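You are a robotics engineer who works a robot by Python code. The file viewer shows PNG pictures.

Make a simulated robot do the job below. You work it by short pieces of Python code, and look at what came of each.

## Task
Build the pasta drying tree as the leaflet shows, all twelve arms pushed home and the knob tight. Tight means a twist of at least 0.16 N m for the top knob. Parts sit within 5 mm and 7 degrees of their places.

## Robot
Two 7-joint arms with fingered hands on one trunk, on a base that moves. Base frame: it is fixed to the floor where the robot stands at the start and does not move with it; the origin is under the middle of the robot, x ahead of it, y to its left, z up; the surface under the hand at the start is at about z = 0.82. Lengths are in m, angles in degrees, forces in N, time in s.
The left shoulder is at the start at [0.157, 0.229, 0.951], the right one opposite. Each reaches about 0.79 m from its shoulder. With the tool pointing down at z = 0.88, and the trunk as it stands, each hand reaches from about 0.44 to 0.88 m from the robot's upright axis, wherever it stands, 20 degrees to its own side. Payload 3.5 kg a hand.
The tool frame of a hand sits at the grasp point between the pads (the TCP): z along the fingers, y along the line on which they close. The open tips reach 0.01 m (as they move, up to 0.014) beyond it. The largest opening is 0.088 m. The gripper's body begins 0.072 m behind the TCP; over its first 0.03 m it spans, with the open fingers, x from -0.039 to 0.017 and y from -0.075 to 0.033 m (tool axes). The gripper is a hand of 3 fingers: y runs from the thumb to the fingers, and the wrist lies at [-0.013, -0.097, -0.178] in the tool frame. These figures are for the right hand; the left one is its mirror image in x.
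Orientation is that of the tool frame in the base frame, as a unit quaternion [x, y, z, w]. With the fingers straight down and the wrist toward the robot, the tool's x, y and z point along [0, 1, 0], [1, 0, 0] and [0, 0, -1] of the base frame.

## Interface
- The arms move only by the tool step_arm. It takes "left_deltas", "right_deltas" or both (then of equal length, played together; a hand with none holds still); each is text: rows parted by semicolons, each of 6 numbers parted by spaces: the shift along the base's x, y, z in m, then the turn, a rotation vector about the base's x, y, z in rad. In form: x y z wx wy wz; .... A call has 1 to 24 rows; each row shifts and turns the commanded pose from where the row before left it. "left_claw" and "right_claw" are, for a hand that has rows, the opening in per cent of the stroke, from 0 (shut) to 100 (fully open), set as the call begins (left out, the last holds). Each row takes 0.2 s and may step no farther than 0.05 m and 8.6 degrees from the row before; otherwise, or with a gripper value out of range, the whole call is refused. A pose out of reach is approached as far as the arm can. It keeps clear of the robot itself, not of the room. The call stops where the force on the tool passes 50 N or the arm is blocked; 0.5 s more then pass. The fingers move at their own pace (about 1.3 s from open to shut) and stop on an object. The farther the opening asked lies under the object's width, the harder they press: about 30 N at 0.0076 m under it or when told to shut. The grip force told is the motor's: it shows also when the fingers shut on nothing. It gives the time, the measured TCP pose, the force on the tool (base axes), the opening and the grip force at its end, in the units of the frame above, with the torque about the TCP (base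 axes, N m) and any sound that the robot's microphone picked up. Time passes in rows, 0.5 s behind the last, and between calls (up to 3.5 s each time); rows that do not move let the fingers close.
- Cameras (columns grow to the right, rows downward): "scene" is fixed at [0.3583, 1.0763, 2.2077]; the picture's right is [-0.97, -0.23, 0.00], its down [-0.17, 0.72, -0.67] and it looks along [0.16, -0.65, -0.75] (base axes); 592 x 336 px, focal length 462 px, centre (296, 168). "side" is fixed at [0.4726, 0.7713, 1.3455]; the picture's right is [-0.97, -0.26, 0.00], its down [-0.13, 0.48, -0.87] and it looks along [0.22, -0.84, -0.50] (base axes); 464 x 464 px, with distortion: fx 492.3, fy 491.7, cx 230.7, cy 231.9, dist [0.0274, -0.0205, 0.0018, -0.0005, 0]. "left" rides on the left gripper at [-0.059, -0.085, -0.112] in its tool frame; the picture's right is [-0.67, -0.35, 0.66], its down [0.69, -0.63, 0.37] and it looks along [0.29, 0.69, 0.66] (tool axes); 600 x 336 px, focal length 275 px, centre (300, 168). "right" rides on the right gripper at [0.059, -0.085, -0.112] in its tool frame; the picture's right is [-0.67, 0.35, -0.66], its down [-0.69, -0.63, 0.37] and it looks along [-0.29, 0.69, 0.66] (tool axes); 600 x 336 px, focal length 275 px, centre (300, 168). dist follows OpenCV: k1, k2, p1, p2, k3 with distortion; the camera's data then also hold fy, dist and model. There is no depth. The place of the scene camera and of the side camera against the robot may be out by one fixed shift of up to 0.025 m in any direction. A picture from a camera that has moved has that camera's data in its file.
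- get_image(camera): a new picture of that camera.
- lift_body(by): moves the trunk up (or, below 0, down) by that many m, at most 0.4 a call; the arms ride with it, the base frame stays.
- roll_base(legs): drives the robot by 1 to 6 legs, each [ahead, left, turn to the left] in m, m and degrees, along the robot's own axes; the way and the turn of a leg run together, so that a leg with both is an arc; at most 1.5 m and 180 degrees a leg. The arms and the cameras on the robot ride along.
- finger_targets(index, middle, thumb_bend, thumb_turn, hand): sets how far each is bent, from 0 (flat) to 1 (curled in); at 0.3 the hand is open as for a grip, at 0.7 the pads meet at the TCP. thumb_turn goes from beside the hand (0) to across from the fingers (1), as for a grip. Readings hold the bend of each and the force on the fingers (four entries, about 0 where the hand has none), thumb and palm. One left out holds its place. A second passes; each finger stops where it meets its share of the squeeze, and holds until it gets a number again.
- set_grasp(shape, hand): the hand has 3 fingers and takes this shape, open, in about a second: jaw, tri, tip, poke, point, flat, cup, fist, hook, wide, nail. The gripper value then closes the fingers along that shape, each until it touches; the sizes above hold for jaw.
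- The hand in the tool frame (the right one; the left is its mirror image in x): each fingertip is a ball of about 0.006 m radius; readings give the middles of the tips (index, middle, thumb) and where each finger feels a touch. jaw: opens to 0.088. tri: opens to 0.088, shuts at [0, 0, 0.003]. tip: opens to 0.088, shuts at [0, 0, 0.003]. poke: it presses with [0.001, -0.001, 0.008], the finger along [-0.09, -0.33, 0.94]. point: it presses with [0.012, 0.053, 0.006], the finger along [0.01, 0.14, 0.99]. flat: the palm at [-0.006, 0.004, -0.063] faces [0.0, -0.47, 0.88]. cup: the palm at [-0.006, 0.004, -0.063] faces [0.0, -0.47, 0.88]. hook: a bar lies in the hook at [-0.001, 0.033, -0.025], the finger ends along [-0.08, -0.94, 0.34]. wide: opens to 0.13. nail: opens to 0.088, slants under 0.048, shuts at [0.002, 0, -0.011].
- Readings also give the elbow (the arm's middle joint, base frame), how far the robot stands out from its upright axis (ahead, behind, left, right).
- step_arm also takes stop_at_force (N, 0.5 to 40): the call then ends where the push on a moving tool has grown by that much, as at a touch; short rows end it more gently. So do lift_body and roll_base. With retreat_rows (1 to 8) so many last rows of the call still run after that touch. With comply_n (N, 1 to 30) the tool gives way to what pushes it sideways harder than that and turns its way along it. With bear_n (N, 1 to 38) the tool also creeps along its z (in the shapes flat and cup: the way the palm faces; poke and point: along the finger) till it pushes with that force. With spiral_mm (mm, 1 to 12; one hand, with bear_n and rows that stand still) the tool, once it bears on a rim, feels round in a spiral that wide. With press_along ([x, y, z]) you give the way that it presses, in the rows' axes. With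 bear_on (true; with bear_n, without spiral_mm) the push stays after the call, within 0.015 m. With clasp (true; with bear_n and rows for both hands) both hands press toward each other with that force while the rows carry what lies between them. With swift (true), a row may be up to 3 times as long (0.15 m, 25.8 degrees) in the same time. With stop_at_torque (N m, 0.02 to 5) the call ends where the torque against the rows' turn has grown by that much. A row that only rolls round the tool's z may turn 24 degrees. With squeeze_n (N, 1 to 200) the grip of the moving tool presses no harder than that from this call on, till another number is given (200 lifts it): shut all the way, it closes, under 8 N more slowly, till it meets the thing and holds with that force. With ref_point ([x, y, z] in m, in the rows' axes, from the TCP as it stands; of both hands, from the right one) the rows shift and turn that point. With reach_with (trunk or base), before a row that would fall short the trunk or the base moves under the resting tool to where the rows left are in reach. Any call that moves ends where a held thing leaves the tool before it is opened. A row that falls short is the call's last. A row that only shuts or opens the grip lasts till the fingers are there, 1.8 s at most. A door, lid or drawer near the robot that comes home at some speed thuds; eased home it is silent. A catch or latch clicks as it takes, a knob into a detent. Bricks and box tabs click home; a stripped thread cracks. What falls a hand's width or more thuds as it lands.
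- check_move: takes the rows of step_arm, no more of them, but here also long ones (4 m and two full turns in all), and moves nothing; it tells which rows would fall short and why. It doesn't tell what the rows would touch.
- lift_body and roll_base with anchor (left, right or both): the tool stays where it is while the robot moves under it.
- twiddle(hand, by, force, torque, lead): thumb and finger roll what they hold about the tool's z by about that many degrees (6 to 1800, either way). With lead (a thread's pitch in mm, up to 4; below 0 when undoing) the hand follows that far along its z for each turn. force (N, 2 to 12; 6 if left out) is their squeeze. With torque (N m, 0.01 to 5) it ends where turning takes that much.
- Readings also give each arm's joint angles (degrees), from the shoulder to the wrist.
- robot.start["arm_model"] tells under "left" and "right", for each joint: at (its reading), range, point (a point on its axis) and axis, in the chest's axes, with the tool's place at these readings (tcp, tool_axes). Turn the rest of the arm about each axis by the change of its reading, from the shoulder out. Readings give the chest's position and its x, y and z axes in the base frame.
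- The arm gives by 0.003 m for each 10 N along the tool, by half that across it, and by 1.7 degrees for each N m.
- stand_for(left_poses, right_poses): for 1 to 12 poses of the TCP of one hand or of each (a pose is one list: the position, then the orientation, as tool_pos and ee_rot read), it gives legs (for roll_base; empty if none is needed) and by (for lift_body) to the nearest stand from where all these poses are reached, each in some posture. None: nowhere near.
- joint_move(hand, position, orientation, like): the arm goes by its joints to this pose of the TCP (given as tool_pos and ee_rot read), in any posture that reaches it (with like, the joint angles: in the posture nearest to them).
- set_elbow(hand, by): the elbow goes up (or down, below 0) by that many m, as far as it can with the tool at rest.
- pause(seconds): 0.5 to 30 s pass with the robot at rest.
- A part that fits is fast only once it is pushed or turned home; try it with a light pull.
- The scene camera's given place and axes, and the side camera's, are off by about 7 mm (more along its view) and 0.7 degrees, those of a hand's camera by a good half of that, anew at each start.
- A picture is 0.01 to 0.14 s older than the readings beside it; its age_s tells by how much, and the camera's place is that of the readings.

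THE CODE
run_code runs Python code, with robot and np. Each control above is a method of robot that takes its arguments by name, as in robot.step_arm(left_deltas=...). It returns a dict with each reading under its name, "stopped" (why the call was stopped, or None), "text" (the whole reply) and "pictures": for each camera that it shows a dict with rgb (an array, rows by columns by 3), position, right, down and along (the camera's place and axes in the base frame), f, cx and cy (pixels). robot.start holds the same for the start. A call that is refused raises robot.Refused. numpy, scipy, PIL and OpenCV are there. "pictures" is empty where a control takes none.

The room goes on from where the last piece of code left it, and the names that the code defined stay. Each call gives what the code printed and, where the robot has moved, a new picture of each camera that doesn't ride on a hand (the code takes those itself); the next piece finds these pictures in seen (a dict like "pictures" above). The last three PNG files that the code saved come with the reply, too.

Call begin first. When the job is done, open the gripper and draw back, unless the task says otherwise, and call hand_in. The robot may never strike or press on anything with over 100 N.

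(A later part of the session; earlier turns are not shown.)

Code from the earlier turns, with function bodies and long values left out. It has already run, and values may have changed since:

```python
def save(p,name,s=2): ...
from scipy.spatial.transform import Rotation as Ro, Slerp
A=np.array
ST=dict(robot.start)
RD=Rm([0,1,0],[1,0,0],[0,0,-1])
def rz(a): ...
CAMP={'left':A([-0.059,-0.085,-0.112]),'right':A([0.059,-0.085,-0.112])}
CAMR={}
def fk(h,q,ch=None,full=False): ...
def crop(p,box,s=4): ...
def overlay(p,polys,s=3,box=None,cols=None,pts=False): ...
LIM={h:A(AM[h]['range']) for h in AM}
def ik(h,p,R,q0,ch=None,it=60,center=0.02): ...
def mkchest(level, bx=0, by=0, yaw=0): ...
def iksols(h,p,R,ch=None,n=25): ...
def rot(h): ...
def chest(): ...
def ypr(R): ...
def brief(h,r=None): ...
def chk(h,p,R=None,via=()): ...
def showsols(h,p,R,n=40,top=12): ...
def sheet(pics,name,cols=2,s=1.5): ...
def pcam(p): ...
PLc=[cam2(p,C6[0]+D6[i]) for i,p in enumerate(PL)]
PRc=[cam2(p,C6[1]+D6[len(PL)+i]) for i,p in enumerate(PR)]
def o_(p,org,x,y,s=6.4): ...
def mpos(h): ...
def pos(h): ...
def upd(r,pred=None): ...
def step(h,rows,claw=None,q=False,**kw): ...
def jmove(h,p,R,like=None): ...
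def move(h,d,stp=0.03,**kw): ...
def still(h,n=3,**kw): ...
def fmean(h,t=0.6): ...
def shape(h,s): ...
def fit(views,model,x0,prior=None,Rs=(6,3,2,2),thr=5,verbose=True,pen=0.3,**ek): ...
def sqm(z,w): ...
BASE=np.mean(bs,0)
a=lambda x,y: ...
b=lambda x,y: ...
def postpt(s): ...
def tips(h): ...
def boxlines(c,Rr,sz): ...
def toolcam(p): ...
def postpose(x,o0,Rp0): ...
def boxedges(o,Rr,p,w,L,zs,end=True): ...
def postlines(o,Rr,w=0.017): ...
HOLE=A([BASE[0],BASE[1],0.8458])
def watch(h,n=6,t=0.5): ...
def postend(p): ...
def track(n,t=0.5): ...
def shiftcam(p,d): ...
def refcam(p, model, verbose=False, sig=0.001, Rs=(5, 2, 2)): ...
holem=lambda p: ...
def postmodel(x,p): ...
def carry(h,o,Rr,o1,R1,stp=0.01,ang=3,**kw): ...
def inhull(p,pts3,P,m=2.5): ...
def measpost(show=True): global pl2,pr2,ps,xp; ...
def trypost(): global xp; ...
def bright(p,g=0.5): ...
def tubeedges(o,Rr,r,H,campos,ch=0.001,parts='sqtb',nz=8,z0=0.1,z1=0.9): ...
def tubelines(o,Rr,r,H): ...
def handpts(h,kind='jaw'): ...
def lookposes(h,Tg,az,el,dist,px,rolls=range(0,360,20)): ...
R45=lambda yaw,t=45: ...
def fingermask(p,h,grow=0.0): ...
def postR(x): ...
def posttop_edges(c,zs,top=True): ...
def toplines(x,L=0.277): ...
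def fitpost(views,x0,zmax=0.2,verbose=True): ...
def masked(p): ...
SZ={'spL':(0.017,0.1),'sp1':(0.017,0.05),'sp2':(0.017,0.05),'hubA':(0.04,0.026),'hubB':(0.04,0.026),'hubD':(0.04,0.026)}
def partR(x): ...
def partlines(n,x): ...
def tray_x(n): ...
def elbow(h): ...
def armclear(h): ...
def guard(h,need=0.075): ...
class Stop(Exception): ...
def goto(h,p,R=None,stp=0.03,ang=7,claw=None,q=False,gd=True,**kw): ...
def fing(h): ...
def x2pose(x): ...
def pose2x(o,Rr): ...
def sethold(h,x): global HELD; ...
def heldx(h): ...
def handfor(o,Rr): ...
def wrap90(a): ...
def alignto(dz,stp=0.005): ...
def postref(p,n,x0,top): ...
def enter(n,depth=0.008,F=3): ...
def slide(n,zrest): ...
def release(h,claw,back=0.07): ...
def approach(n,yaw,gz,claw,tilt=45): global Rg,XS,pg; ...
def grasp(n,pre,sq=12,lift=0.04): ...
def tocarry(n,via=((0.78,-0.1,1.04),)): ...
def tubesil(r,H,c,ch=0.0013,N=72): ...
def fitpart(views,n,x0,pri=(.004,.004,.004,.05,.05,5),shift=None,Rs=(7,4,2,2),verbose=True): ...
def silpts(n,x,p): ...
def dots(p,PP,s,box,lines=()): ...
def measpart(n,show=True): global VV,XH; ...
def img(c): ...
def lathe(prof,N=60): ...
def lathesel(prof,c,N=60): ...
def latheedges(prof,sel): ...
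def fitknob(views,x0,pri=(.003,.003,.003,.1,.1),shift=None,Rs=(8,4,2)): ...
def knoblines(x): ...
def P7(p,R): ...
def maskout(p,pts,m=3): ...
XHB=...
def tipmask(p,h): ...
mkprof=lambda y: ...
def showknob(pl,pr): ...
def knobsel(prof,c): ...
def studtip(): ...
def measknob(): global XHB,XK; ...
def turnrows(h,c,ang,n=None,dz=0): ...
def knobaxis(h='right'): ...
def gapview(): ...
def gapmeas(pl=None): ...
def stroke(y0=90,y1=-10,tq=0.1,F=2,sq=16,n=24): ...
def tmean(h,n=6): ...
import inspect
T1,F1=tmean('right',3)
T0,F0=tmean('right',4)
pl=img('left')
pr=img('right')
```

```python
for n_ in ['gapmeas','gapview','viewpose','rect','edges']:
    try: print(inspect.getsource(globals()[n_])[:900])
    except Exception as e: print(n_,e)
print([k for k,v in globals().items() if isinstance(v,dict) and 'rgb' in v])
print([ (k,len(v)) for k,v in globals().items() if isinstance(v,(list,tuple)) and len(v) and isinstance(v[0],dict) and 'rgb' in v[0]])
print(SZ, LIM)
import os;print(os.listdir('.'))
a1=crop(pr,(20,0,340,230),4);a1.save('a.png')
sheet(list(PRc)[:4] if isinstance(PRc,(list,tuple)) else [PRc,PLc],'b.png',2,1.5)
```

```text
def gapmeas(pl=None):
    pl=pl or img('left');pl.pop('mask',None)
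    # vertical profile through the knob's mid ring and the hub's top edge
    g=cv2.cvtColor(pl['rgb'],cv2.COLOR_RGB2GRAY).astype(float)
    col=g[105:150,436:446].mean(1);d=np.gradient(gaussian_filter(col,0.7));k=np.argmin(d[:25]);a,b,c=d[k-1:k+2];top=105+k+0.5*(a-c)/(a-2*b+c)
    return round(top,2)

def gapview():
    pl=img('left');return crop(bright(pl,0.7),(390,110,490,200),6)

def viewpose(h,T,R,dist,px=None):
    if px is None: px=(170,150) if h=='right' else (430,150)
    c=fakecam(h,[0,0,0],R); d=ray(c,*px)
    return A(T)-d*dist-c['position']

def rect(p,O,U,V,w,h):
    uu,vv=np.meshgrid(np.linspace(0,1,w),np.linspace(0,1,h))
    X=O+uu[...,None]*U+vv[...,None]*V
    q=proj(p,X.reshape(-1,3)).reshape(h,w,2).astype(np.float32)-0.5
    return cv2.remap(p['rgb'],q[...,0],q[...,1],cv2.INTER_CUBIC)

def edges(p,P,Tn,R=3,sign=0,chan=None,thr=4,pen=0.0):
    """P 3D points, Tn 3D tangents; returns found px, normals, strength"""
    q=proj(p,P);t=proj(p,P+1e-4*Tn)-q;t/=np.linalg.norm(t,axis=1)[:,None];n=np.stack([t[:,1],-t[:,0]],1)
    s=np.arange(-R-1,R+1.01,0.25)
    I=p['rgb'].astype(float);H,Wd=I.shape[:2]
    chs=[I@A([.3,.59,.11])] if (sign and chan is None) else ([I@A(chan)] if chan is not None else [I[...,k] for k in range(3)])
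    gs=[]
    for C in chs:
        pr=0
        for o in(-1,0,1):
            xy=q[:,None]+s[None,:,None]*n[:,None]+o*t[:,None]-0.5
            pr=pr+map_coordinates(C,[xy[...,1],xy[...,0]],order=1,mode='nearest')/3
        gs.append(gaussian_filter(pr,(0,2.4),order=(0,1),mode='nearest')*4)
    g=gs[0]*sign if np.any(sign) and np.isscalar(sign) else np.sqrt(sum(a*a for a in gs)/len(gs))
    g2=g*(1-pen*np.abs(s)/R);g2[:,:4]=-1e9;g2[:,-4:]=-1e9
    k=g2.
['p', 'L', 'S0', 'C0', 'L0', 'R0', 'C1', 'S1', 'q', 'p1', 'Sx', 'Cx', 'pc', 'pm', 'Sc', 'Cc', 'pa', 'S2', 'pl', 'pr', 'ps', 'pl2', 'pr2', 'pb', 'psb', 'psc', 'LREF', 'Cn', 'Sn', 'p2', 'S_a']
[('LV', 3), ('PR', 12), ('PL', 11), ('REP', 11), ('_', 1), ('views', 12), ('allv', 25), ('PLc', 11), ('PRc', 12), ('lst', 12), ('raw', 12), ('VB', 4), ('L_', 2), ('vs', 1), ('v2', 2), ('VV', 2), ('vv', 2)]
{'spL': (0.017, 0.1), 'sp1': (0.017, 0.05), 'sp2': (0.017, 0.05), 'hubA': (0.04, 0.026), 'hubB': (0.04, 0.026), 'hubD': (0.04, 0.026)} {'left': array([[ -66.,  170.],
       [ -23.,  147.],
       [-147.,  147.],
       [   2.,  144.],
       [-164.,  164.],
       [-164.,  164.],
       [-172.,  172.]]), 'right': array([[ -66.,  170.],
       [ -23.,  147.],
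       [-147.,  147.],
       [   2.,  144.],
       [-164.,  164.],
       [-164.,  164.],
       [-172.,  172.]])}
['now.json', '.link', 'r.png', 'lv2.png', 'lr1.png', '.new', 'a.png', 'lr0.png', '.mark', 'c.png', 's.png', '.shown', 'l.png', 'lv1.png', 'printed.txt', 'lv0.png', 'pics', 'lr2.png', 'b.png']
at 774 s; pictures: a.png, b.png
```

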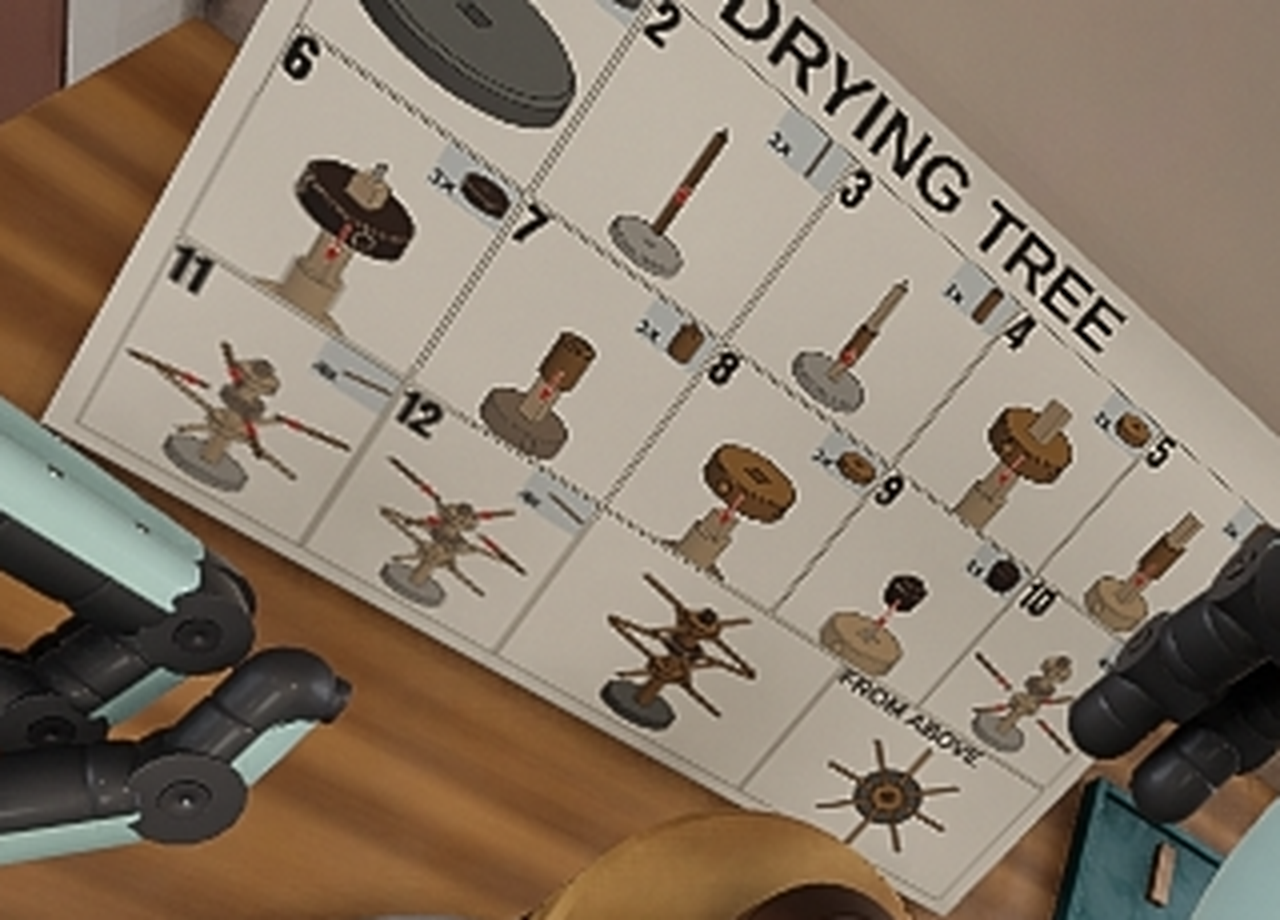

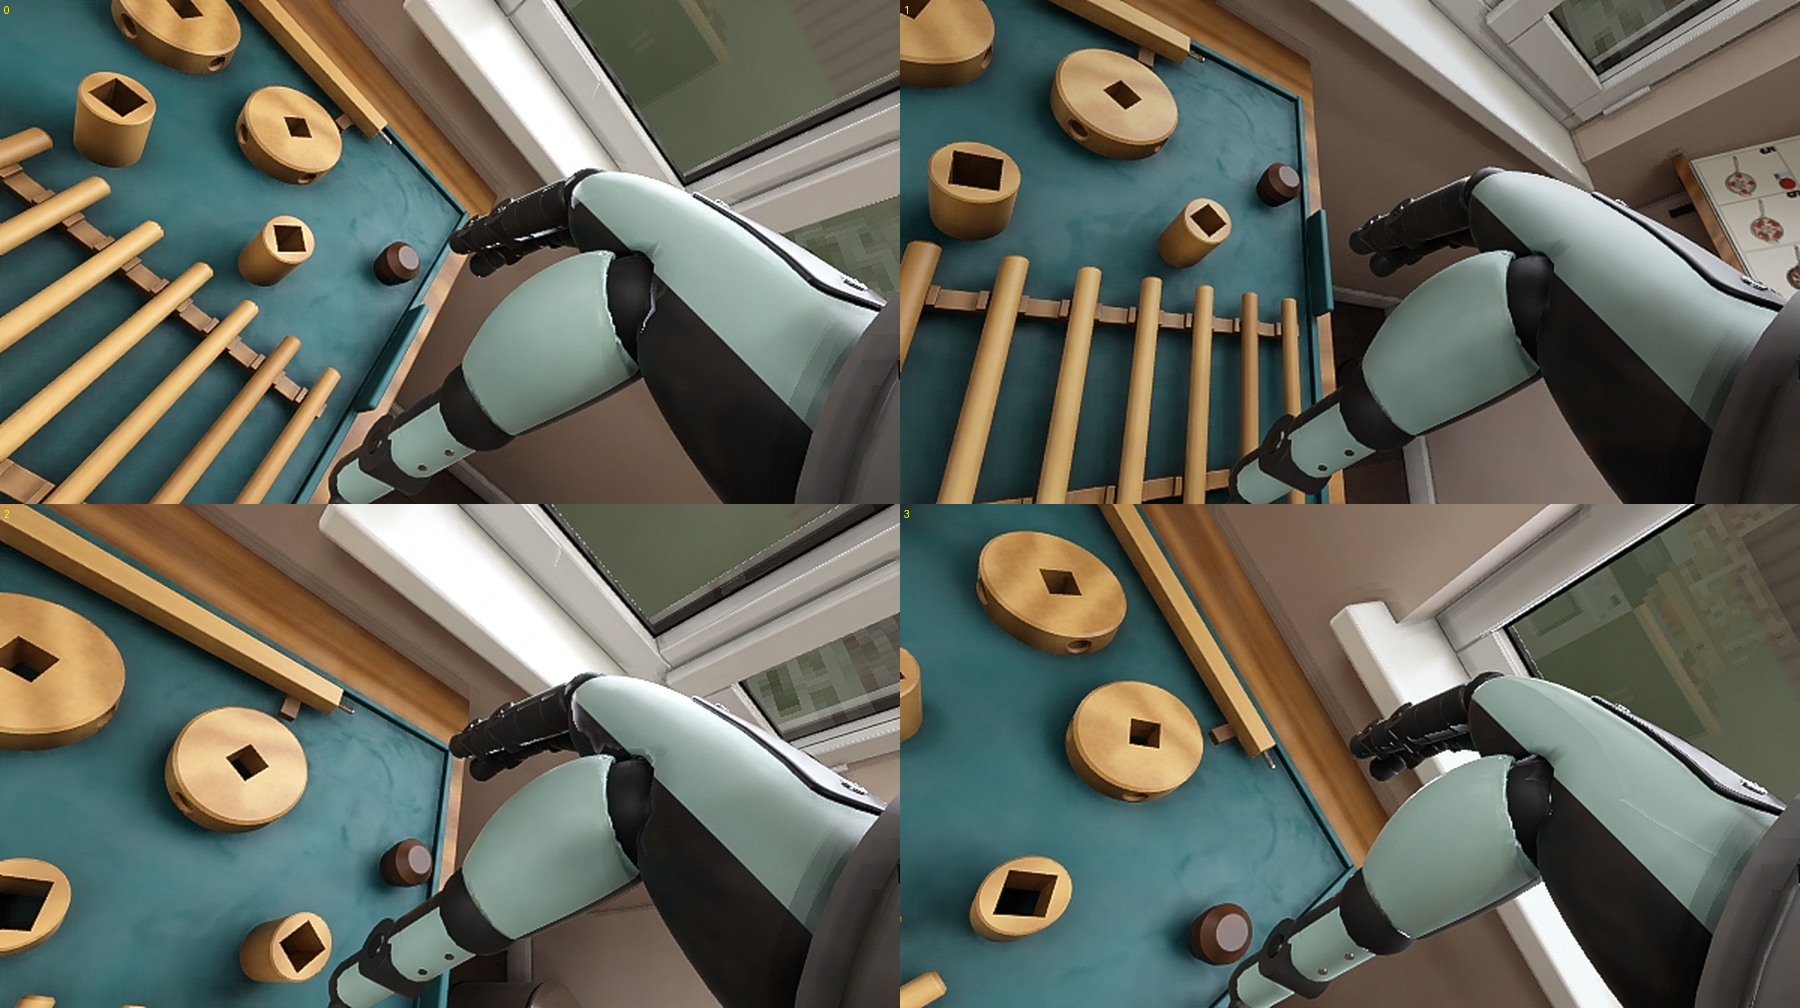

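```python
print(ST['robot x, y, heading'],ST['trunk travel left (down, up)'],chest())
def mg(h,p,R,ch,n=8):
    s_=iksols(h,p,R,ch,n)
    s_=[a for a in s_ if a[2][2]>0.98]
    return ('%3d(%.2f)'%(s_[0][0],s_[0][2][2])) if s_ else '   --    '
for lv in(0.14,0.2,0.26):
  for bv in(0.0,):
    ch=mkchest(lv,0.184,bv)
    print('level',lv,'bv',bv)
    print(' L hold',[ (y,mg('left',[0.654,0.216,1.111],rz(y)*RD,ch)) for y in(-135,-95,-50,-5,40)])
    print(' R ins ',[ (z,mg('right',[0.645,0.09,z],rz(-5.5)*RD,ch)) for z in(0.959,1.035,1.111)])
    print(' R +90 ',[ (v,mg('right',[0.67,v,0.843],rz(90)*RD,ch)) for v in(-0.076,-0.27,-0.472)])
    print(' R -90 ',[ (v,mg('right',[0.625,v,0.843],rz(-90)*RD,ch)) for v in(-0.076,-0.27,-0.472)])
```

```text
[0.1983, 0.0562, -10.7] [-0.218, 0.237] (array([0.1996, 0.0903, 1.1408]), array([[ 0.9886,  0.0023,  0.1511],
       [-0.0025,  1.    ,  0.0015],
       [-0.1511, -0.0019,  0.9885]]))
level 0.14 bv 0.0
 L hold [(-135, ' 19(1.17)'), (-95, ' 24(1.08)'), (-50, ' 12(1.21)'), (-5, ' 25(1.14)'), (40, ' 27(1.25)')]
 R ins  [(0.959, ' 28(1.20)'), (1.035, ' 28(1.20)'), (1.111, ' 22(1.21)')]
 R +90  [(-0.076, ' 36(1.11)'), (-0.27, ' 41(1.09)'), (-0.472, ' 58(1.05)')]
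 R -90  [(-0.076, ' 40(1.17)'), (-0.27, ' 10(1.10)'), (-0.472, ' 18(1.15)')]
level 0.2 bv 0.0
 L hold [(-135, ' 42(1.27)'), (-95, ' 50(1.17)'), (-50, ' 27(1.25)'), (-5, ' 21(1.15)'), (40, ' 13(1.26)')]
 R ins  [(0.959, ' 27(1.17)'), (1.035, ' 37(1.29)'), (1.111, ' 12(1.25)')]
 R +90  [(-0.076, ' 47(1.14)'), (-0.27, ' 52(1.13)'), (-0.472, ' 46(1.04)')]
 R -90  [(-0.076, ' 27(1.13)'), (-0.27, '   --    '), (-0.472, '  9(1.06)')]
level 0.26 bv 0.0
 L hold [(-135, ' 23(1.21)'), (-95, ' 51(1.21)'), (-50, ' 31(1.26)'), (-5, ' 20(1.21)'), (40, ' 24(1.38)')]
 R ins  [(0.959, ' 34(1.14)'), (1.035, ' 17(1.12)'), (1.111, ' 35(1.39)')]
 R +90  [(-0.076, ' 23(1.22)'), (-0.27, ' 42(1.03)'), (-0.472, ' 33(1.15)')]
 R -90  [(-0.076, ' 37(1.18)'), (-0.27, ' 18(1.12)'), (-0.472, ' 16(1.20)')]
at 774 s; pictures: none, as the robot has not moved
```

```python
print(chk('right',[0.64,0.0,1.17],rz(-5.5)*RD,via=[([0.65,0.10,1.21],rz(-10)*RD)]))
goto('right',[0.65,0.10,1.21],rz(-10)*RD,q=True);goto('right',[0.64,0.0,1.17],rz(-5.5)*RD)
print(chk('left',[0.66,0.40,1.12]))
goto('left',[0.66,0.40,1.12],stop_at_force=8)
r=upd(robot.roll_base(legs=[[0,-0.09,0]]),{'left':None,'right':None});brief('left',r);brief('right')
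print(ST['robot x, y, heading'],chest())
showsols('left',[0.654,0.216,1.113],rz(-95.5)*RD)
print(chk('left',[0.654,0.30,1.22],rz(-95.5)*RD))
```

```text
every row is in reach
right t=777 pos [0.6405 0.     1.1704] ypr [-5.6 -0.2  0.3] F [-0.4 -0.6  0.3] T [-0.02 -0.    0.  ] open 0.0523 grip 0.1 q [134, 62, -89, 114, 121, -98, 116] | stops so far: 1
   elbow [ 0.45  -0.278  1.353] clear 0.327
every row is in reach
left t=782 pos [0.659  0.3996 1.1204] ypr [  0.2 -31.2 -64.6] F [-0.2 -0.4  0.1] T [ 0.01 -0.02  0.01] open 0.0803 grip 0.0 q [12, 56, 23, 111, 130, -54, 23] | stops so far: 1
   elbow [0.292 0.584 0.977] clear 0.144
left t=784 pos [0.6571 0.3049 1.1229] ypr [ -0.1 -31.4 -64.2] F [ 0.2 -0.1 -0.1] T [ 0.02 -0.01  0.01] open 0.0803 grip 0.1 q [12, 56, 23, 111, 130, -54, 23] | stops so far: 1
right t=784 pos [ 0.6413 -0.096   1.17  ] ypr [-5.7 -0.1  0.2] F [-0.4 -0.9  0.3] T [ 0.01  0.02 -0.02] open 0.0523 grip 0.1 q [134, 62, -89, 114, 121, -98, 116]
[0.1789, -0.0389, -10.8] (array([ 0.1999, -0.0038,  1.1399]), array([[ 0.9886,  0.0024,  0.1508],
       [-0.0021,  1.    , -0.0022],
       [-0.1509,  0.0019,  0.9886]]))
52 [ 81.  72. -43.  92. -90. 109.  96.] [0.46 0.46 1.18]
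51 [101.  79. -75.  93. -70.  94.  93.] [0.43 0.46 1.24]
35 [  70.   59.  -20.   91. -115.  129.   91.] [0.48 0.43 1.12]
19 [  68.   51.  -10.   91. -134.  145.   83.] [0.5  0.41 1.09]
6 [  71.   61.  -23.   91.  158. -125.    1.] [0.48 0.44 1.13]
5 [  80.   71.  -41.   92.  159. -110.  -13.] [0.46 0.46 1.17]
5 [ 146.    8.  142.   92.  -63. -129.  -96.] [0.47 0.12 1.35]
1 [  90.   76.  -58.   92.  163. -100.  -23.] [0.44 0.46 1.21]
0 [-41. 147.  50.  82. -37.  86.  73.] [0.4  0.4  1.32]
0 [ 147.   69. -145.   92. -164.  -77.  -67.] [0.41 0.39 1.36]
left hand would fall short: row 3, 4 (row 3: joint 5 at its end (1 is at the shoulder); short by 0.012 m and 11.0 degrees; another posture of the arm reaches the last pose; with reach_with the robot looks for a place from which the rows are in reach)
at 784 s; pictures: scene, side
```

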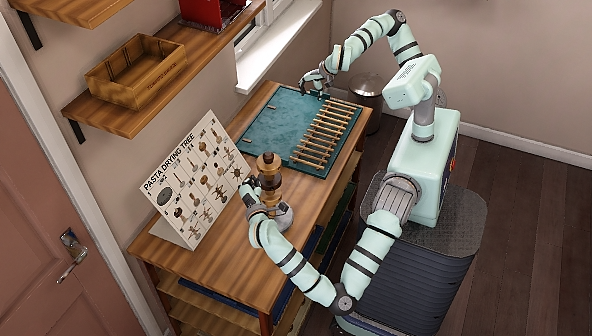

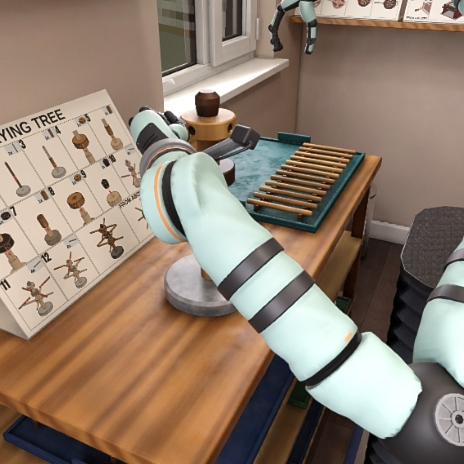

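```python
pF=[0.55,0.52,1.17]
print(chk('left',pF,via=[([0.64,0.42,1.13],rot('left'))]))
goto('left',[0.64,0.42,1.13],stop_at_force=8,q=True);goto('left',pF)
showsols('left',[0.55,0.50,1.19],rz(-95.5)*RD)
```

```text
every row is in reach
left t=790 pos [0.549  0.5193 1.1698] ypr [  0.2 -31.4 -64.6] F [-0.7 -0.2 -0.1] T [-0.01 -0.02  0.04] open 0.0803 grip 0.1 q [6, 62, 56, 80, 163, -104, 32] | stops so far: 1
   elbow [0.262 0.518 1.016] clear 0.211
17 [-17. 130.  13.  56. -74. 147.  13.] [0.32 0.47 1.31]
13 [ 148.  101. -131.   65.  -97.  151.   21.] [0.31 0.5  1.28]
12 [ 147.  101. -129.   65. -152. -151.  -33.] [0.31 0.5  1.28]
11 [ 149.   51.  131.   65.  -79. -153.  -89.] [0.42 0.35 1.39]
7 [147.  50. 129.  65. -29. 157. -44.] [0.43 0.35 1.38]
4 [ 118.  103.  -93.   66. -109.  160.   19.] [0.32 0.51 1.26]
4 [ -17.  143.  -12.   56. -118. -144.  -65.] [0.34 0.43 1.35]
4 [ -46.  121.   65.   55. -142. -160.  -25.] [0.32 0.49 1.27]
at 790 s; pictures: scene, side
```

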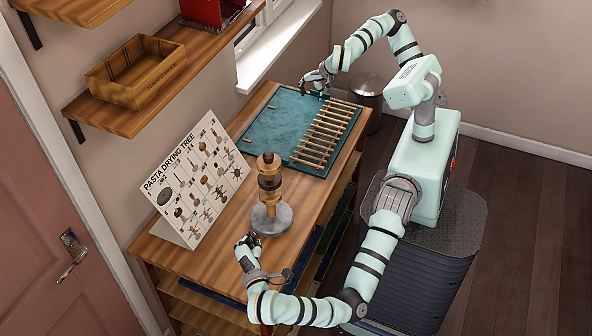

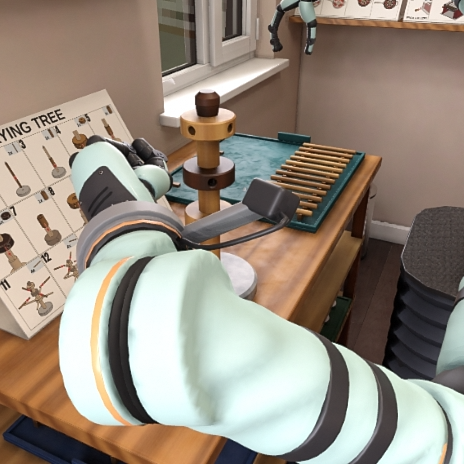

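```python
qL=A([85,74,-50,92,-86,105,95.])
for p_ in([0.55,0.46,1.15],[0.58,0.46,1.17]):
  for y in(-95,-60,-30):
    for t in(0,25,45):
        R_=rz(y)*RD*Ro.from_euler('x',-t,degrees=True)
        q_,e_,m_=ik('left',p_,R_,qL)
        print(p_,y,t,R_.apply([0,0,1]).round(2),q_.round(),'%.4f %d'%(e_,m_))
```

```text
[0.55, 0.46, 1.15] -95 0 [ 0.  0. -1.] [ 73. 106. -50.  81. -88. 136.  44.] 0.0000 27
[0.55, 0.46, 1.15] -95 25 [-0.04 -0.42 -0.91] [ 59. 103. -44.  68. -73. 145.  32.] 0.0001 19
[0.55, 0.46, 1.15] -95 45 [-0.06 -0.7  -0.71] [ 46.  98. -38.  62. -63. 154.  25.] 0.0002 10
[0.55, 0.46, 1.15] -60 0 [ 0.  0. -1.] [ 61. 122. -47.  93. -60.  97.  87.] 0.0000 25
[0.55, 0.46, 1.15] -60 25 [ 0.21 -0.37 -0.91] [ 54. 128. -60.  91. -23.  90.  63.] 0.0000 19
[0.55, 0.46, 1.15] -60 45 [ 0.35 -0.61 -0.71] [ 52. 126. -71.  90.  -3.  97.  43.] 0.0000 20
[0.55, 0.46, 1.15] -30 0 [ 0.  0. -1.] [ 61. 133. -50. 105. -56.  72. 123.] 0.0000 14
[0.55, 0.46, 1.15] -30 25 [ 0.37 -0.21 -0.91] [ 71. 141. -73. 112. -18.  51.  96.] 0.0001 5
[0.55, 0.46, 1.15] -30 45 [ 0.61 -0.35 -0.71] [ 80. 143. -91. 115.  11.  50.  64.] 0.0001 4
[0.58, 0.46, 1.17] -95 0 [ 0.  0. -1.] [  87.   99.  -58.   72. -100.  146.   39.] 0.0001 17
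[0.58, 0.46, 1.17] -95 25 [-0.04 -0.42 -0.91] [ 75.  96. -53.  58. -86. 155.  27.] 0.0002 8
[0.58, 0.46, 1.17] -95 45 [-0.06 -0.7  -0.71] [ 65.  93. -51.  52. -74. 164.  20.] 0.0001 0
[0.58, 0.46, 1.17] -60 0 [ 0.  0. -1.] [ 65. 112. -41.  85. -73. 107.  90.] 0.0000 34
[0.58, 0.46, 1.17] -60 25 [ 0.21 -0.37 -0.91] [ 49. 122. -49.  84. -28.  92.  69.] 0.0000 24
[0.58, 0.46, 1.17] -60 45 [ 0.35 -0.61 -0.71] [ 47. 122. -60.  85.  -4.  96.  50.] 0.0000 24
[0.58, 0.46, 1.17] -30 0 [ 0.  0. -1.] [ 63. 124. -44.  98. -67.  80. 127.] 0.0000 23
[0.58, 0.46, 1.17] -30 25 [ 0.37 -0.21 -0.91] [ 67. 136. -65. 107. -21.  51. 102.] 0.0000 10
[0.58, 0.46, 1.17] -30 45 [ 0.61 -0.35 -0.71] [ 78. 138. -84. 112.  12.  47.  69.] 0.0001 8
at 790 s; pictures: none, as the robot has not moved
```

```python
pT=A([0.55,0.48,1.17]);RT_=rz(-60)*RD
q1,e_,m_=ik('left',pT,RT_,A([61,122,-47,93,-60,97,87.]));print(q1.round(),e_,m_)
q0=A(ST['left_joint angles'],float)
for t in np.linspace(0,1,11):
    pp,RR,P,Z=fk('left',q0+(q1-q0)*t,None,True);H=pp+handpts('left')@RR.T
    print('%.1f'%t,pp.round(2),'wrist',P[5].round(2),'tree dist %.2f'%np.hypot(H[:,0]-0.656,H[:,1]-0.216).min(),'umax %.2f zmin %.2f'%(H[:,0].max(),H[:,2].min()))
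```

```text
[ 62. 120. -44.  86. -66. 106.  83.] 1.8839007378696446e-05 27.30630795463739
0.0 [0.54 0.52 1.17] wrist [0.42 0.69 1.18] tree dist 0.29 umax 0.61 zmin 1.12
0.1 [0.63 0.53 1.19] wrist [0.47 0.66 1.21] tree dist 0.29 umax 0.69 zmin 1.15
0.2 [0.7  0.55 1.21] wrist [0.51 0.62 1.24] tree dist 0.29 umax 0.75 zmin 1.17
0.3 [0.74 0.57 1.26] wrist [0.54 0.59 1.27] tree dist 0.30 umax 0.78 zmin 1.21
0.4 [0.76 0.56 1.33] wrist [0.56 0.57 1.29] tree dist 0.27 umax 0.79 zmin 1.25
0.5 [0.75 0.51 1.39] wrist [0.57 0.55 1.31] tree dist 0.24 umax 0.77 zmin 1.26
0.6 [0.74 0.45 1.4 ] wrist [0.57 0.54 1.32] tree dist 0.22 umax 0.75 zmin 1.27
0.7 [0.71 0.39 1.37] wrist [0.57 0.53 1.33] tree dist 0.14 umax 0.73 zmin 1.29
0.8 [0.68 0.38 1.29] wrist [0.56 0.54 1.34] tree dist 0.11 umax 0.71 zmin 1.24
0.9 [0.63 0.42 1.22] wrist [0.54 0.55 1.35] tree dist 0.14 umax 0.67 zmin 1.19
1.0 [0.55 0.48 1.17] wrist [0.51 0.57 1.35] tree dist 0.22 umax 0.60 zmin 1.16
at 790 s; pictures: none, as the robot has not moved
```

```python
print(chk('left',[0.50,0.51,1.16]))
goto('left',[0.50,0.51,1.16])
pT=A([0.52,0.46,1.15]);RT_=rz(-60)*RD
q1,e_,m_=ik('left',pT,RT_,A([61,122,-47,93,-60,97,87.]));print(q1.round(),e_,m_)
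q0=A(ST['left_joint angles'],float);um=0;td=9
for t in np.linspace(0,1,21):
    pp,RR,P,Z=fk('left',q0+(q1-q0)*t,None,True);H=pp+handpts('left')@RR.T
    um=max(um,H[:,0].max());td=min(td,np.linalg.norm(H-[0.656,0.216,1.157],axis=1).min())
print(um,td)
if um<0.78 and td>0.1:
    try: jmove('left',pT,RT_,like=q1)
    except robot.Refused as e: print('refused',e)
```

```text
every row is in reach
left t=791 pos [0.4998 0.51   1.1606] ypr [  0.4 -31.4 -64.7] F [-0.7 -0.6 -1.5] T [ 0.02 -0.01  0.  ] open 0.0803 grip 0.1 q [8, 53, 68, 89, 163, -117, 47] | stops so far: 1
   elbow [0.265 0.493 0.98 ] clear 0.195
[ 65. 129. -53.  98. -56.  96.  84.] 3.351585410709859e-05 18.41572113819879
0.7832906130489264 0.12834235637783467
at 791 s; pictures: scene, side
```

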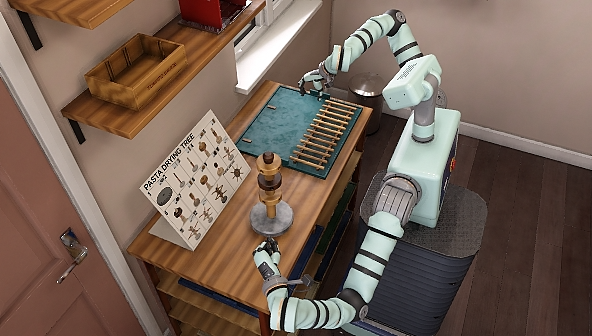

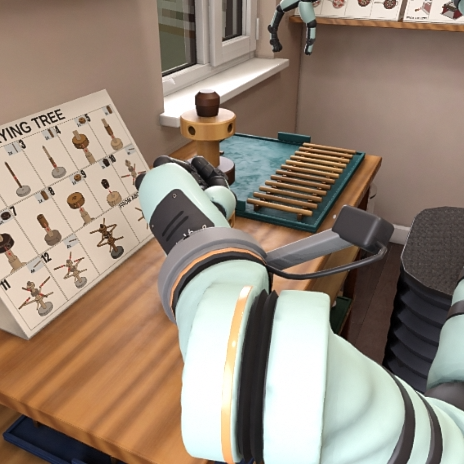

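```python
try: jmove('left',pT,RT_,like=q1)
except robot.Refused as e: print('refused',e)
```

```text
left t=796 pos [0.5201 0.4601 1.1501] ypr [-59.8  -0.3  -0.2] F [0.5 0.2 0. ] T [-0.02 -0.   -0.03] open 0.0803 grip 0.1 q [65, 129, -54, 98, -55, 95, 83] | stops so far: 1
at 796 s; pictures: scene, side
```

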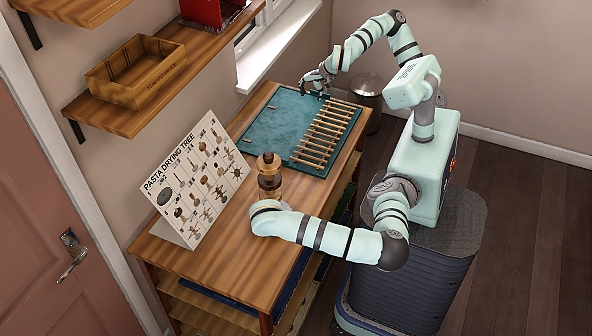

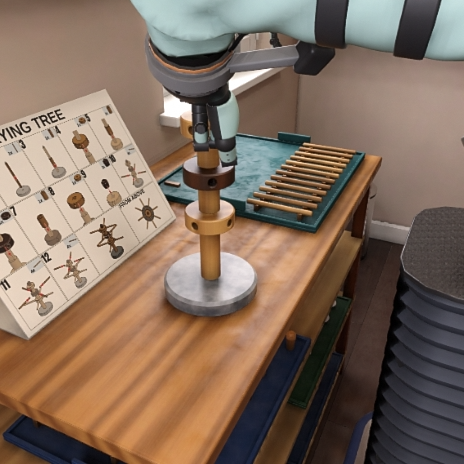

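```python
shape('left','wide');brief('left');fing('left')
via=[([0.60,0.38,1.22],rz(-70)*RD)]
print(chk('left',[0.654,0.216,1.20],rz(-95.5)*RD,via=via))
goto('left',*via[0],q=True);goto('left',[0.654,0.216,1.20],rz(-95.5)*RD,stop_at_force=8)
pl=img('left')
x_,_=fitpart([pl],'hubB',XHB)
overlay(pl,partlines('hubB',x_),3).save('a.png')
print(ST["left joints allow a turn about the tool's z of"])
```

```text
left t=797 pos [0.5202 0.4602 1.1501] ypr [-60.1  -0.3  -0.1] F [-0.3 -0.1 -0.2] T [0.01 0.   0.03] open 0.1070 grip 0.1 q [65, 129, -54, 98, -55, 95, 83]
  tips [[-0.0056, 0.0652, -0.0101], [0.0094, 0.0647, -0.0082], [-0.0048, -0.0674, -0.0091]] F [0.0, 0.0, 0.0, 0.0] touch [None, None, [-0.0053, -0.044, -0.0024]]
every row is in reach
left t=807 pos [0.6532 0.2167 1.1994] ypr [-95.3   0.1   0.2] F [-0.   0.6  0.4] T [-0.01 -0.01 -0.04] open 0.1299 grip 0.1 q [92, 69, -41, 84, -95, 123, 93] | stops so far: 1
   elbow [0.47  0.441 1.218] clear 0.287
hubB foot [0.6546 0.2146 1.0975] tilt [-1.12  3.72] yaw -2.09 cam shifts [-0.  0.  0.]
[50.0, -90.0]
at 807 s; pictures: scene, side, a.png
```

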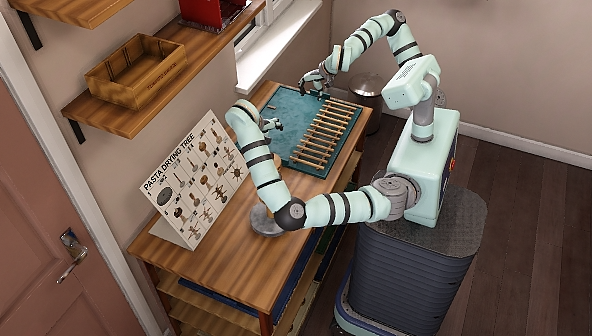

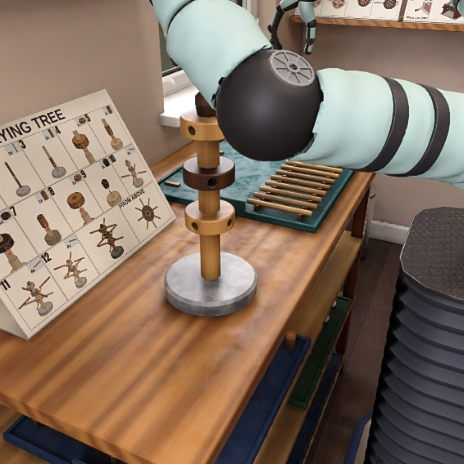

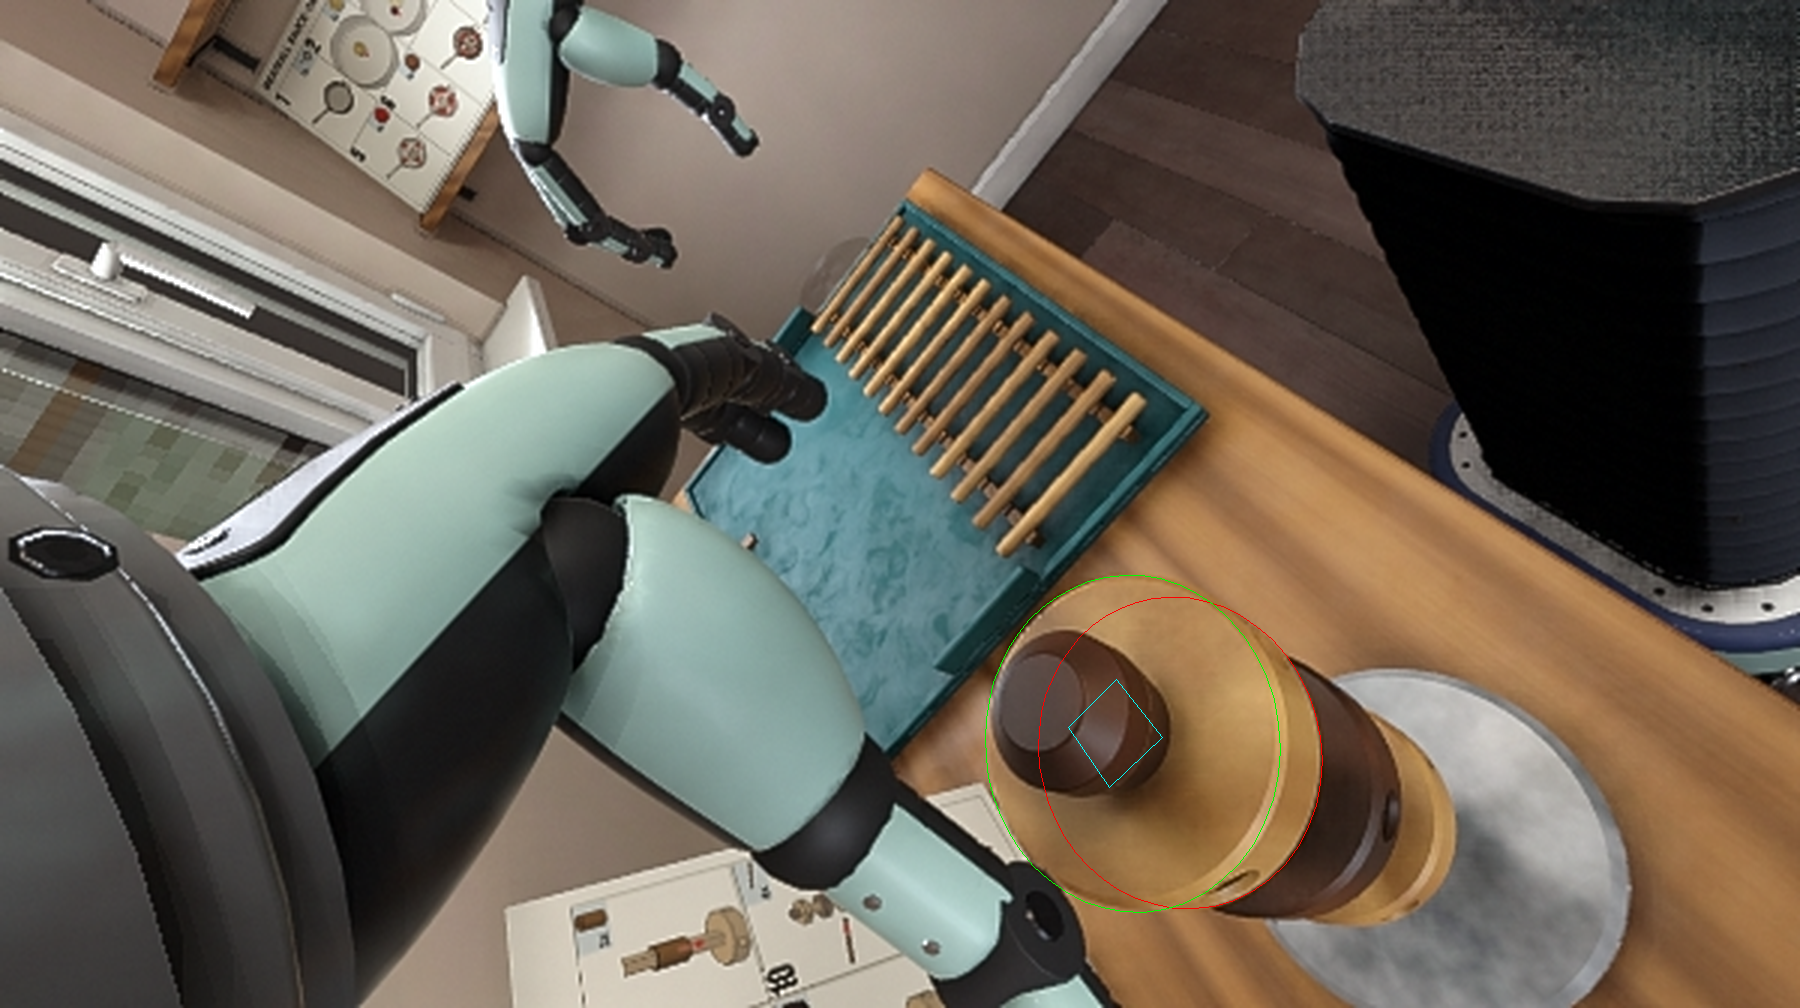

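```python
goto('left',[0.6545,0.2155,1.19],rz(-50.5)*RD,claw=85,q=True);still('left',2,claw=85);fing('left')
pl=img('left');x_,_=fitpart([pl],'hubB',[0.6545,0.2155,1.098,0,0,-6],pri=(.004,.004,.001,.01,.01,5))
r=goto('left',[0.6545,0.2155,1.135],stp=0.012,stop_at_force=3)
pl1=img('left')
r=goto('left',[0.6545,0.2155,1.113],stp=0.006,stop_at_force=3);fing('left')
pl2=img('left');pr=img('right');sheet([pl,pl1,pl2,pr],'a.png',2,1.5)
```

```text
left t=809 pos [0.6542 0.215  1.1907] ypr [-50.9   0.2  -0.2] F [-0.4 -0.3  0.2] T [ 0.02  0.02 -0.04] open 0.1111 grip 0.0 q [85, 76, -32, 102, -106, 104, 149] | stops so far: 1
  tips [[-0.0059, 0.0614, -0.0049], [0.0088, 0.062, -0.0031], [-0.0008, -0.0613, -0.0051]] F [0.1, 0.0, 0.0, 0.1] touch [None, None, [-0.0053, -0.044, -0.0024]]
hubB foot [0.6572 0.2157 1.0945] tilt [-1.54 -8.93] yaw -7.85 cam shifts [-0. -0.  0.]
left t=812 pos [0.6545 0.2157 1.1357] ypr [-50.9   0.2  -0.2] F [-0.2 -0.4  0.5] T [0.   0.   0.01] open 0.1111 grip 0.0 q [74, 77, -29, 109, -106, 97, 152] | stops so far: 1
   elbow [0.427 0.482 1.175] clear 0.261
left t=813 pos [0.6543 0.2157 1.1129] ypr [-50.9   0.2  -0.2] F [-1.  -1.   0.7] T [ 0.04  0.01 -0.02] open 0.1111 grip 0.0 q [70, 77, -28, 111, -107, 94, 153] | stops so far: 1
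   elbow [0.424 0.482 1.164] clear 0.251
  tips [[-0.0059, 0.0614, -0.0049], [0.0088, 0.062, -0.0031], [-0.0008, -0.0613, -0.0051]] F [0.0, 0.0, 0.1, 0.1] touch [None, None, [-0.0053, -0.044, -0.0024]]
at 813 s; pictures: scene, side, a.png
```

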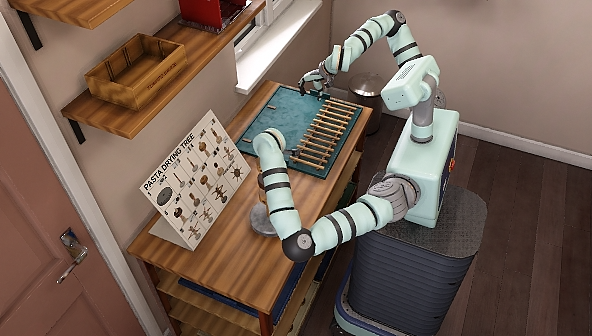

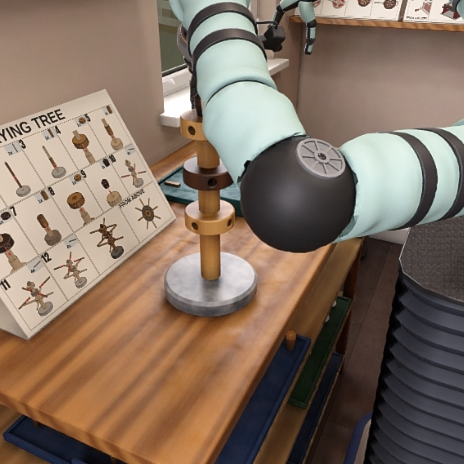

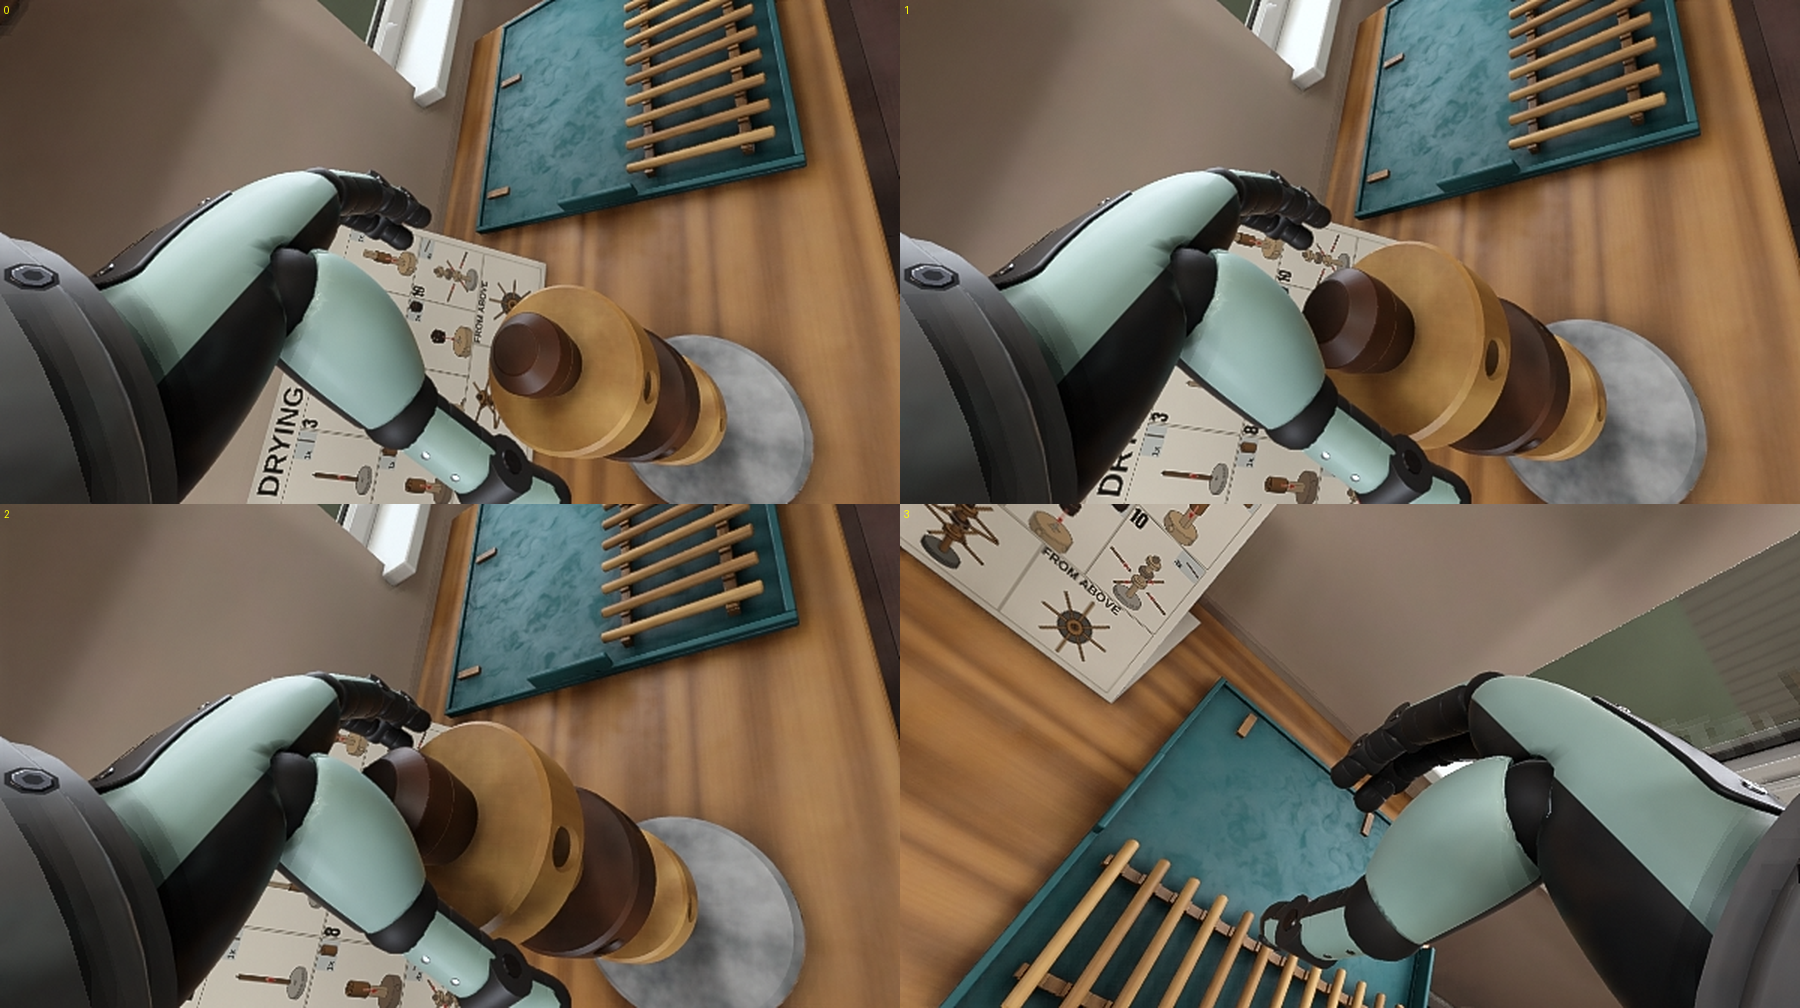

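```python
still('left',1,claw=0,squeeze_n=6);fing('left')
still('left',3,claw=0,squeeze_n=16);fing('left')
print(tmean('left',3))
pl=img('left');save(pl,'a.png',2)
# right hand to look at the rods
print(chk('right',[0.665,-0.076,0.95],rz(90)*RD,via=[([0.66,-0.10,1.05],rz(40)*RD)]))
showsols('right',[0.67,-0.076,0.846],rz(90)*RD);print();showsols('right',[0.645,0.09,0.962],rz(-5.5)*RD)
```

```text
left t=815 pos [0.6541 0.2158 1.1129] ypr [-50.9   0.2  -0.2] F [-0.2  0.8  0.1] T [ 0.03 -0.04 -0.02] open 0.0736 grip 5.8 q [70, 77, -28, 111, -107, 94, 153] | stops so far: 1
  tips [[-0.005, 0.0413, 0.0029], [0.0092, 0.0403, 0.0029], [0.0005, -0.048, 0.0023]] F [3.5, 1.5, 5.0, 0.1] touch [[-0.0038, 0.0368, 0.0022], [0.0088, 0.0372, 0.0029], [-0.0002, -0.0418, -0.0106]]
left t=816 pos [0.6544 0.2161 1.1132] ypr [-51.    0.3  -0.2] F [-0.1 -0.   2.9] T [ 0.08  0.02 -0.01] open 0.0788 grip 16.1 q [71, 77, -28, 111, -107, 94, 153] | stops so far: 1
  tips [[-0.005, 0.0413, 0.0029], [0.01, 0.0413, 0.0024], [0.0005, -0.048, 0.0023]] F [12.4, 7.2, 20.4, 0.0] touch [[-0.0037, 0.0379, 0.0031], [0.0094, 0.0369, 0.0033], [0.0, -0.0405, -0.0095]]
(array([0.0297, 0.0226, 0.0133]), array([-0.0309,  0.1638,  2.1667]))
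every row is in reach
52 [  49.   30.  -29.   92.  104. -100.  -14.] [ 0.46 -0.34  0.95]
52 [ 58.  42. -48.  92. 110. -80. -19.] [ 0.49 -0.38  1.01]
45 [ 73.  50. -71.  93. 119. -59. -28.] [ 0.51 -0.39  1.08]
42 [  44.   19.  -16.   91.  101. -117.  -10.] [ 0.45 -0.3   0.91]
33 [ 87.  52. -93.  93. 131. -44. -39.] [ 0.52 -0.38  1.14]
23 [  42.    2.    2.   91.   97. -141.   -6.] [ 0.43 -0.22  0.89]
19 [  47.   26.  -24.   92. -145.  107.  100.] [ 0.46 -0.33  0.93]
16 [  99.   50. -109.   93.  148.  -34.  -54.] [ 0.53 -0.36  1.18]
16 [ 112.   43. -131.   92.   -6.   28.   78.] [ 0.54 -0.31  1.23]
9 [ 116.   39. -138.   92. -154.  -29. -101.] [ 0.54 -0.29  1.24]
0 [ 121.   33. -147.   92.   30.   33.   49.] [ 0.54 -0.26  1.26]

30 [  99.   19.  -75.   97.   94. -119.  142.] [ 0.56 -0.2   1.15]
24 [  85.   12.  -60.   97.   91. -140.  144.] [ 0.55 -0.19  1.07]
18 [ 150.    7. -129.   96.  112.  -46.  127.] [ 0.44 -0.08  1.35]
11 [ 107.   20.  -84.   97. -153.  108. -107.] [ 0.56 -0.2   1.19]
9 [  77.    7.  -51.   96.  143.  152. -163.] [ 0.53 -0.18  1.03]
5 [  83.   11.  -58.   97.  159.  143. -148.] [ 0.54 -0.19  1.06]
4 [ 56. -19. -28.  95.  93. 156. 156.] [ 0.44 -0.09  0.94]
0 [  54.  -23.  -25.   95.   36. -151.  100.] [ 0.42 -0.08  0.94]
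0 [ 166.  -11. -147.   95.  -36.   21. -100.] [ 0.36 -0.01  1.34]
at 817 s; pictures: scene, side, a.png
```

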